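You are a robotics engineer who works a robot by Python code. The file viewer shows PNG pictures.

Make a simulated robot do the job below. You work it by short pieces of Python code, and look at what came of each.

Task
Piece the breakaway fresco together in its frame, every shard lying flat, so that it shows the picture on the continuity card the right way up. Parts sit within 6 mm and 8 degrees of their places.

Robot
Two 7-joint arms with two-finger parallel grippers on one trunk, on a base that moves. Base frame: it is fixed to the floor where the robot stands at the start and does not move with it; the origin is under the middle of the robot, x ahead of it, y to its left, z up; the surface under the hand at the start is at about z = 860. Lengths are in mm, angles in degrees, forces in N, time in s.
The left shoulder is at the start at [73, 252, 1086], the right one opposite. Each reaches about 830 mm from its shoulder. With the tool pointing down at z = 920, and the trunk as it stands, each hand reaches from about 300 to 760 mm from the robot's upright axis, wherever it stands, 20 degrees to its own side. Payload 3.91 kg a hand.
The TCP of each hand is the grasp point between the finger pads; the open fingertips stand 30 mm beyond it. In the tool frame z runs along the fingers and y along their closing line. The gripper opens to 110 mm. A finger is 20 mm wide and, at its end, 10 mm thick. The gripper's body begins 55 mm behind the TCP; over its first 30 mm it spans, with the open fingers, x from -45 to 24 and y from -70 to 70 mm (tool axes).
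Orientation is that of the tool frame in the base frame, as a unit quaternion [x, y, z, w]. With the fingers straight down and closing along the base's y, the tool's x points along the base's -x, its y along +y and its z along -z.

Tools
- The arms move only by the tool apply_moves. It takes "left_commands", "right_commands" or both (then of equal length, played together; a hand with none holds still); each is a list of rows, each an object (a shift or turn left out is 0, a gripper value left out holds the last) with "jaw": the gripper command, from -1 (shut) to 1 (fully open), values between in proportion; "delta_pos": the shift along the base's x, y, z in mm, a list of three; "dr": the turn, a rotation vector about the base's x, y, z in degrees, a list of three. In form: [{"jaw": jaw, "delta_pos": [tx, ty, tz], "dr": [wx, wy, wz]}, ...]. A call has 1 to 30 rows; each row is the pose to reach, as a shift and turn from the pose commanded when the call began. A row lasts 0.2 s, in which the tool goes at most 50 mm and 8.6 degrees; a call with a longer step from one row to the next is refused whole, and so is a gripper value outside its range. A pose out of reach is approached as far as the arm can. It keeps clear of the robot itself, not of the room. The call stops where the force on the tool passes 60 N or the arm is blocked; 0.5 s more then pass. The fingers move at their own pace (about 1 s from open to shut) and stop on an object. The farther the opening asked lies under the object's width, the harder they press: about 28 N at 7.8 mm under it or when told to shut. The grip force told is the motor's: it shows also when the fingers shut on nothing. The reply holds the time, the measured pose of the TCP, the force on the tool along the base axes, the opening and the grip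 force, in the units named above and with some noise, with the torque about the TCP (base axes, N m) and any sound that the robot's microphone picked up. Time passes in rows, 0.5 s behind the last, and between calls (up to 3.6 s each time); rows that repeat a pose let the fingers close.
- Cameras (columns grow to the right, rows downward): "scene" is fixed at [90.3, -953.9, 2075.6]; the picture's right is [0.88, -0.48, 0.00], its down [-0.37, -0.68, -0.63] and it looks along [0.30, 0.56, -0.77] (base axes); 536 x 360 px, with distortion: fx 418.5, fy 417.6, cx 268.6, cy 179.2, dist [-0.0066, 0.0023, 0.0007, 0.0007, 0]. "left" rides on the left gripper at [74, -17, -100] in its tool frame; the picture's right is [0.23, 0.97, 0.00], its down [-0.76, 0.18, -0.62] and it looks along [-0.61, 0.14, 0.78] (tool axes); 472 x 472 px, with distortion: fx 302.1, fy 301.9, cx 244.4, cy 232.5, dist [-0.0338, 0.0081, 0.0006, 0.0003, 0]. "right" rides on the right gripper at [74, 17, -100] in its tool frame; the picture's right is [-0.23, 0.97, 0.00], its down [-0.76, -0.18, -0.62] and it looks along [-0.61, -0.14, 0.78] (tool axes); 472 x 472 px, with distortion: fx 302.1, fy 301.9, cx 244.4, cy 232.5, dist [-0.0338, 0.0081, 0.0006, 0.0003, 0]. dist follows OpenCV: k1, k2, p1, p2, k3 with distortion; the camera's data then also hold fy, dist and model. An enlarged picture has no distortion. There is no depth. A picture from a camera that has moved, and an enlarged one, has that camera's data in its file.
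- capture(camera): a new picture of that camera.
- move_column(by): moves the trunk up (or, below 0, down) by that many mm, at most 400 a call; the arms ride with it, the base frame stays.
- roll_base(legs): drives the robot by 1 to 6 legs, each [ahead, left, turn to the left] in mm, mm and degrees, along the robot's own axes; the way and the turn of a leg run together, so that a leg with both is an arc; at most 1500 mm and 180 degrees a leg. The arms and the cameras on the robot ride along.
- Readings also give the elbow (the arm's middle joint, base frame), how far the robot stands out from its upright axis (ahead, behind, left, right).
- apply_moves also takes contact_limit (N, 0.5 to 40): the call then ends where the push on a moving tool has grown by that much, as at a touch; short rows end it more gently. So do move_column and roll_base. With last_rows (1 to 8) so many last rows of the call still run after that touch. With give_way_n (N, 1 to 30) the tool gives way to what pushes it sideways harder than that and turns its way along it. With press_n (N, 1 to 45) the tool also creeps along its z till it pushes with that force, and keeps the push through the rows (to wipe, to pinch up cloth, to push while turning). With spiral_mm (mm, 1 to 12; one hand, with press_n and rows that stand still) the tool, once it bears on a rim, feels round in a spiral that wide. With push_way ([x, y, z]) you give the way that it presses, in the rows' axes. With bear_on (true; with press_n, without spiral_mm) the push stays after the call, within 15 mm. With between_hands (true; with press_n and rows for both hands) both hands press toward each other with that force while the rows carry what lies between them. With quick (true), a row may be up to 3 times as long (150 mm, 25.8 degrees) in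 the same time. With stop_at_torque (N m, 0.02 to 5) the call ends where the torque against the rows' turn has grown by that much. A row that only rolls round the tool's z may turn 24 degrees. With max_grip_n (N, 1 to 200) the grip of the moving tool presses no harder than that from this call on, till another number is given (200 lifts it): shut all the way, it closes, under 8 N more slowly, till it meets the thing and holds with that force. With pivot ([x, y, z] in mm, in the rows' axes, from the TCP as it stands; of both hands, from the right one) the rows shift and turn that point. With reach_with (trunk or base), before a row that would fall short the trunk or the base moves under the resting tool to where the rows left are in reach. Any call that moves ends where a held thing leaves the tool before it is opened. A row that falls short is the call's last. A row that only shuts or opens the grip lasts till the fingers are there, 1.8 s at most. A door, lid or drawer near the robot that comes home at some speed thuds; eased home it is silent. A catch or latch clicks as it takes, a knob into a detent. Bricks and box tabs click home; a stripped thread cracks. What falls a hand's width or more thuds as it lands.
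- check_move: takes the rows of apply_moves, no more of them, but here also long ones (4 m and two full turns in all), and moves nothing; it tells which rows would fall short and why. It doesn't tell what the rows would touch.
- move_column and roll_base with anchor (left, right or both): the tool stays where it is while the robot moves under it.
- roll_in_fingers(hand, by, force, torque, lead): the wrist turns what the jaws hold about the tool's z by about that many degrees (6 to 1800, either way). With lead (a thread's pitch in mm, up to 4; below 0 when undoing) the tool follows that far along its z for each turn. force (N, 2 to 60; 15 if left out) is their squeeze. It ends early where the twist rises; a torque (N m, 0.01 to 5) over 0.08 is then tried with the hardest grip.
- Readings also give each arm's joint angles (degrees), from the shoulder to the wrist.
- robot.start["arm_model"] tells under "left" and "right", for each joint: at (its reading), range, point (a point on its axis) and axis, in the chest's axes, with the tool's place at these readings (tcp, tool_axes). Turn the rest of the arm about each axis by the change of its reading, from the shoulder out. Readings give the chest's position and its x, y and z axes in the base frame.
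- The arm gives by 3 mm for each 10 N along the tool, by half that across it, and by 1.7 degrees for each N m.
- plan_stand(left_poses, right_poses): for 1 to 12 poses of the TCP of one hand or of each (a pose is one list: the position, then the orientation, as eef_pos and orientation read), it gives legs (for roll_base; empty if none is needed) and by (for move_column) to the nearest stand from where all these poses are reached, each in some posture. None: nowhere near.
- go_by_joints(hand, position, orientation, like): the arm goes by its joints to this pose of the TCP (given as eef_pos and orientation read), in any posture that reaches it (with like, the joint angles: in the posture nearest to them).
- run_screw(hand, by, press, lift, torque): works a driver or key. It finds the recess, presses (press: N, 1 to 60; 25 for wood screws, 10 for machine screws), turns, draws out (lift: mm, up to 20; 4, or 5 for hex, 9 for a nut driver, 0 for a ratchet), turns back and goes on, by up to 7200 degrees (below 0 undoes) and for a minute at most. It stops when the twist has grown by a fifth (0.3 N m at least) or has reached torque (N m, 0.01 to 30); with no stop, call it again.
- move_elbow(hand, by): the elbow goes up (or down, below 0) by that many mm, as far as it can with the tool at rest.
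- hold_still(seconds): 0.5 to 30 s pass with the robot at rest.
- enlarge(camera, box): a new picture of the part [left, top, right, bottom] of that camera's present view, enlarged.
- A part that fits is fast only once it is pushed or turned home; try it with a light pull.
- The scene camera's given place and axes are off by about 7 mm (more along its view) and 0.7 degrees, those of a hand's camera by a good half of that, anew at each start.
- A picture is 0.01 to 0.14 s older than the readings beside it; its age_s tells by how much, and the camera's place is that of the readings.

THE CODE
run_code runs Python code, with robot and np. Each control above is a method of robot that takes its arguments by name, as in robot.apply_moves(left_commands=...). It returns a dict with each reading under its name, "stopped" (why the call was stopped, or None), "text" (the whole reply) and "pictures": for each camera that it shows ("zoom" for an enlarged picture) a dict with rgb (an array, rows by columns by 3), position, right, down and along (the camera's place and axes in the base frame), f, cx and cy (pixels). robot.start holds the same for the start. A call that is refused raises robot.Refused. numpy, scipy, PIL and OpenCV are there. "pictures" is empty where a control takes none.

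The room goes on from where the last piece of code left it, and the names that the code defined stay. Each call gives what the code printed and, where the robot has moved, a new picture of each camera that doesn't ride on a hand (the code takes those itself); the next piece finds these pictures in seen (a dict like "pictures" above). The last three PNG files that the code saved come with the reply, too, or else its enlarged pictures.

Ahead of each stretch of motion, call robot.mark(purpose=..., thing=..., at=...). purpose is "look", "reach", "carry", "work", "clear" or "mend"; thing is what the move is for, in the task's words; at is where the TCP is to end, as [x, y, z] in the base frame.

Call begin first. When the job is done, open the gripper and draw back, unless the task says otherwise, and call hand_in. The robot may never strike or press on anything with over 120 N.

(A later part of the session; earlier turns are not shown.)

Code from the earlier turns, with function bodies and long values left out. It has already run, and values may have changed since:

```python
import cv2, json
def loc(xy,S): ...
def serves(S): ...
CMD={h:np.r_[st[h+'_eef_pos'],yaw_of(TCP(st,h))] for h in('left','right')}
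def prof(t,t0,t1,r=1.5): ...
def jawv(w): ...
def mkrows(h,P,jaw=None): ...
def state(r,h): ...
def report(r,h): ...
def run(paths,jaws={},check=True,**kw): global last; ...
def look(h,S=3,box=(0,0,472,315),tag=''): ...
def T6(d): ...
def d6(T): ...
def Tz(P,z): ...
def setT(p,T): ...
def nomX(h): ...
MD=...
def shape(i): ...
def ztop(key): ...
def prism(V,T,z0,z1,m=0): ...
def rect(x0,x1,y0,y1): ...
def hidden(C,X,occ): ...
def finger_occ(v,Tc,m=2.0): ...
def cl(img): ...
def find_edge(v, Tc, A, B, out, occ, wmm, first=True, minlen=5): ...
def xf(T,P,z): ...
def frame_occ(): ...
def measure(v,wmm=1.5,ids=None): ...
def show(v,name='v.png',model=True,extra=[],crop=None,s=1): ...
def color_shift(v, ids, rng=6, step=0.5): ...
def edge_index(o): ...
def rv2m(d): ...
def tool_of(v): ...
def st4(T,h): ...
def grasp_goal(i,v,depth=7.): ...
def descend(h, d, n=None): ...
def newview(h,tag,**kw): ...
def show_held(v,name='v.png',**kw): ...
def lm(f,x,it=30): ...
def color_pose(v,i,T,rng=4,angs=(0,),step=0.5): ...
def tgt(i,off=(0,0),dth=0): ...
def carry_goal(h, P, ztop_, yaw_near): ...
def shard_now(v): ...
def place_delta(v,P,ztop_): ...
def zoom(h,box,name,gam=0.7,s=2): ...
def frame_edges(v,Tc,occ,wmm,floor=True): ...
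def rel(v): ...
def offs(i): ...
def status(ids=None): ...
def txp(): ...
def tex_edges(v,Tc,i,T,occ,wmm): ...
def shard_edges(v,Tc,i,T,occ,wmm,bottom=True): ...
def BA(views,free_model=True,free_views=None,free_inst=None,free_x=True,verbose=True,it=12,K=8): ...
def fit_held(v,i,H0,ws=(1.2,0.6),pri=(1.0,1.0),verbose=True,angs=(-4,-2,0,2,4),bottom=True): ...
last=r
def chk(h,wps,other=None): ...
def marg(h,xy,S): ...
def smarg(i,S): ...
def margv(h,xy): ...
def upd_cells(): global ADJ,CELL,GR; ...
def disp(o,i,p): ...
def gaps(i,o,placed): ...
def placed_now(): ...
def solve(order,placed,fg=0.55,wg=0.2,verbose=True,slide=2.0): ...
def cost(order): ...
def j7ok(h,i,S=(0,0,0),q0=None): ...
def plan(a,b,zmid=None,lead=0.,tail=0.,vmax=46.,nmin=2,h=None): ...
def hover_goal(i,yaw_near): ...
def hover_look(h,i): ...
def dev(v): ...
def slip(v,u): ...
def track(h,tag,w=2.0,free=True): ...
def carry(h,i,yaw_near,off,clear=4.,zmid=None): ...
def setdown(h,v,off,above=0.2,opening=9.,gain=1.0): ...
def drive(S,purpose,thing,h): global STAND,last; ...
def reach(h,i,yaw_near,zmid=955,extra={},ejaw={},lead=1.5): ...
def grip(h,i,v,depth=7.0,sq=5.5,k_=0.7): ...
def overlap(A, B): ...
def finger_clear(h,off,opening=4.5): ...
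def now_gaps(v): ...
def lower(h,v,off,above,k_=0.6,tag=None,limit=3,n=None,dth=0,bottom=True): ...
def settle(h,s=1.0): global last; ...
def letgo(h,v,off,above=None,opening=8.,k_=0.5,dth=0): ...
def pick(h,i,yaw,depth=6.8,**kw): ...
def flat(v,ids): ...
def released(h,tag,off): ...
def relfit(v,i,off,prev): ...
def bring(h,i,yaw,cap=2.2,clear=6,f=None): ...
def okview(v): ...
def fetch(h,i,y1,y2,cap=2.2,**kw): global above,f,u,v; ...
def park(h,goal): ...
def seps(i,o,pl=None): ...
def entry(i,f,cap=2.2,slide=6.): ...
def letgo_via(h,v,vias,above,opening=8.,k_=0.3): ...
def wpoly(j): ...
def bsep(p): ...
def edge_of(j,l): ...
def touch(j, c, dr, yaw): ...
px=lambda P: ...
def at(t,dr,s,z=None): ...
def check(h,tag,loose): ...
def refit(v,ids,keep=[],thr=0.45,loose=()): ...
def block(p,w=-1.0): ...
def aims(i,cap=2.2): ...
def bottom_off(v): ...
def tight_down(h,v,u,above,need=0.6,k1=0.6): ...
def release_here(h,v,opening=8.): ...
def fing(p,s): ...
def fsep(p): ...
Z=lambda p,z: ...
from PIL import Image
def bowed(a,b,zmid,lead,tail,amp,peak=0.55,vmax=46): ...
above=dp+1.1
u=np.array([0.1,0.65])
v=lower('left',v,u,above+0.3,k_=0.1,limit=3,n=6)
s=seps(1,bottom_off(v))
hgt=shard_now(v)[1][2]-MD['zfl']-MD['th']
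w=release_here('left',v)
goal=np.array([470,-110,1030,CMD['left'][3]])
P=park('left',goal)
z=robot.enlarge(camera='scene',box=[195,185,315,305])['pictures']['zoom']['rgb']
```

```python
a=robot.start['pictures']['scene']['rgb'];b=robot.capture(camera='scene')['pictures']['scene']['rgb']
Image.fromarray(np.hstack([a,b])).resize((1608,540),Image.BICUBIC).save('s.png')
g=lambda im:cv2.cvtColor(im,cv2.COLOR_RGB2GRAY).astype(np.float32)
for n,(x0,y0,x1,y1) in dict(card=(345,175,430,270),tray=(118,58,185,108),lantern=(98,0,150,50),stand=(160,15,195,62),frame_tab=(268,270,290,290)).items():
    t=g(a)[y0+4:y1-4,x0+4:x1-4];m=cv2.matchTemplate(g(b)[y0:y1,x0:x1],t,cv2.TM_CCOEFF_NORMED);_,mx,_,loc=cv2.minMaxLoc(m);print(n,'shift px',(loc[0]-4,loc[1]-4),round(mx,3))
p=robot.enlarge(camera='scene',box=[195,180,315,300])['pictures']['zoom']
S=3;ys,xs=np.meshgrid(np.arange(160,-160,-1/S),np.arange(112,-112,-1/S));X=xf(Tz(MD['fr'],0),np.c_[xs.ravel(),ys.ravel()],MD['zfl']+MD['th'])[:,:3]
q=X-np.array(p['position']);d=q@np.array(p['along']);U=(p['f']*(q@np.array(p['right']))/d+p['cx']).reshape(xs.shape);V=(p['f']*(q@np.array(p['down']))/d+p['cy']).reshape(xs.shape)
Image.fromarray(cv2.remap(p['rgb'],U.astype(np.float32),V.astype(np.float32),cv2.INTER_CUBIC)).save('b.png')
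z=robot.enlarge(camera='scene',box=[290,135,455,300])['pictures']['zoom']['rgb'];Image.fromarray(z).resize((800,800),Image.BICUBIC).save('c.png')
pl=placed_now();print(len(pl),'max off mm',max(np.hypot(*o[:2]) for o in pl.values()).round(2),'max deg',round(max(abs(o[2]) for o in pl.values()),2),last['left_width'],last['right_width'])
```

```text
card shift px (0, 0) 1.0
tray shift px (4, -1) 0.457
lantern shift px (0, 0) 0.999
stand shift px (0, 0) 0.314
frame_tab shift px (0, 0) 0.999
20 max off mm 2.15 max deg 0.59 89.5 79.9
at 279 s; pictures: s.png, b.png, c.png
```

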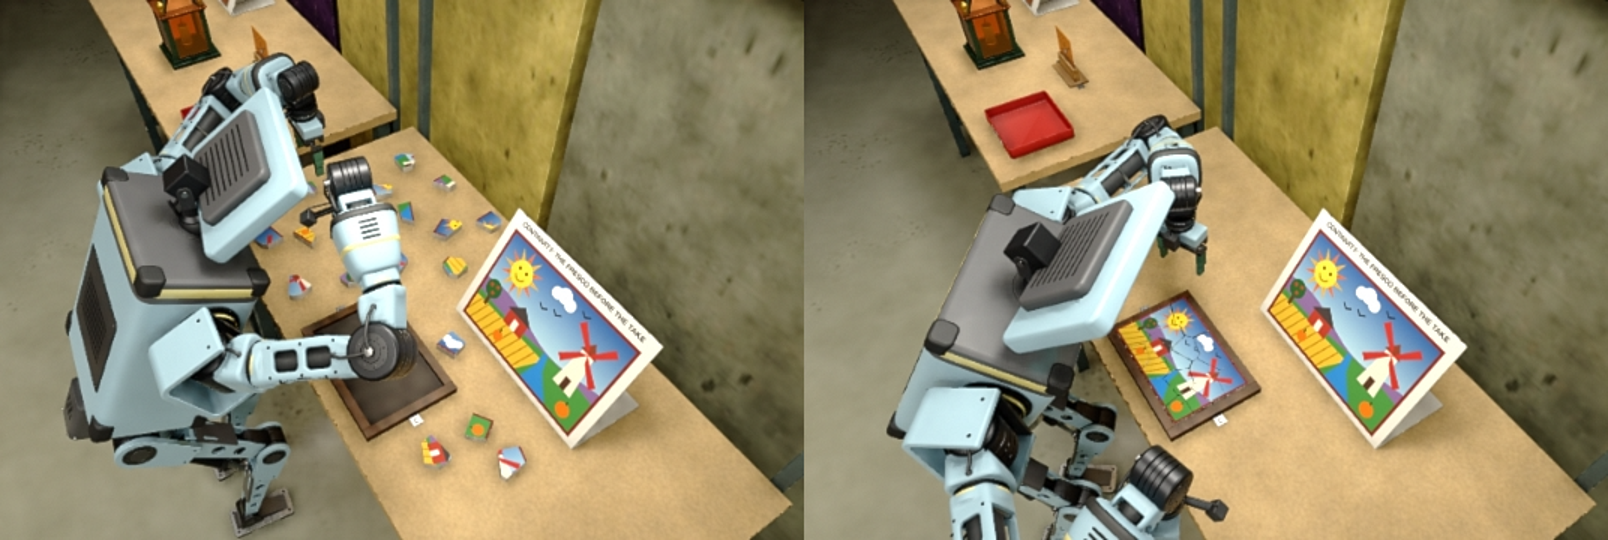

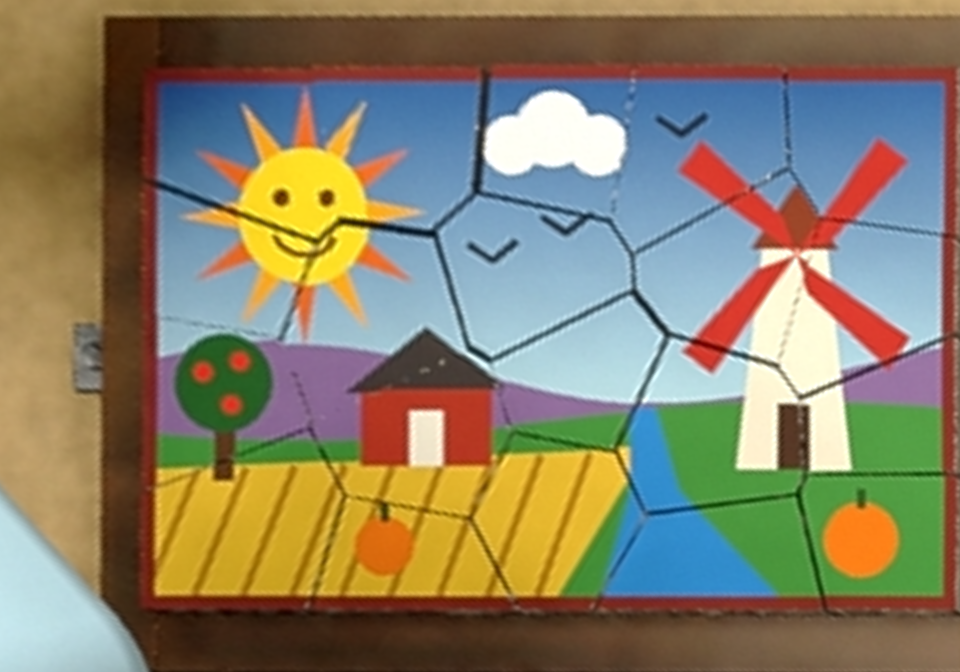

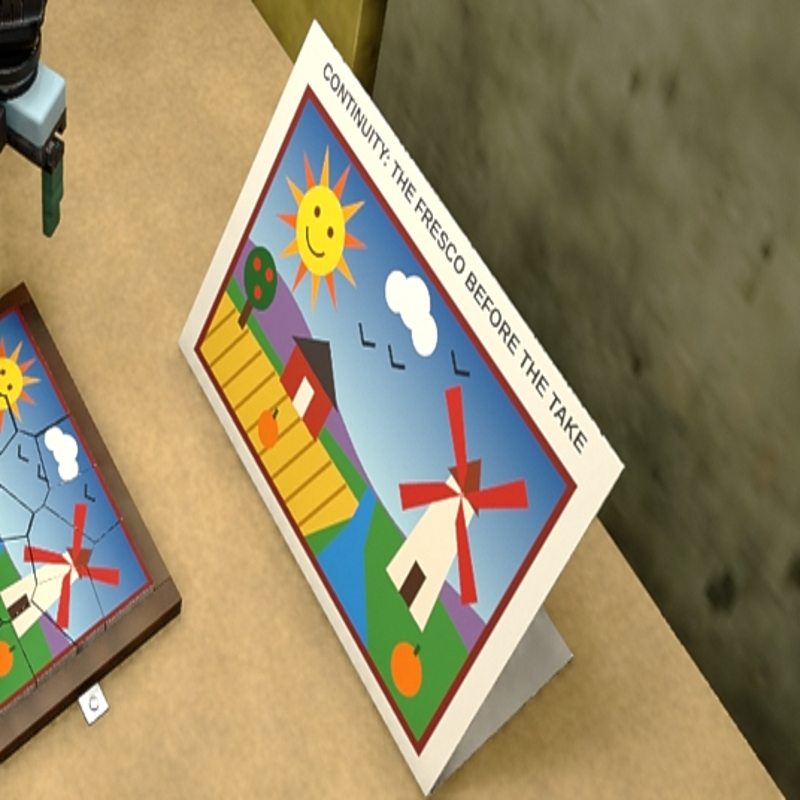

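Request:
hand_in()

```text
Handed in.
```

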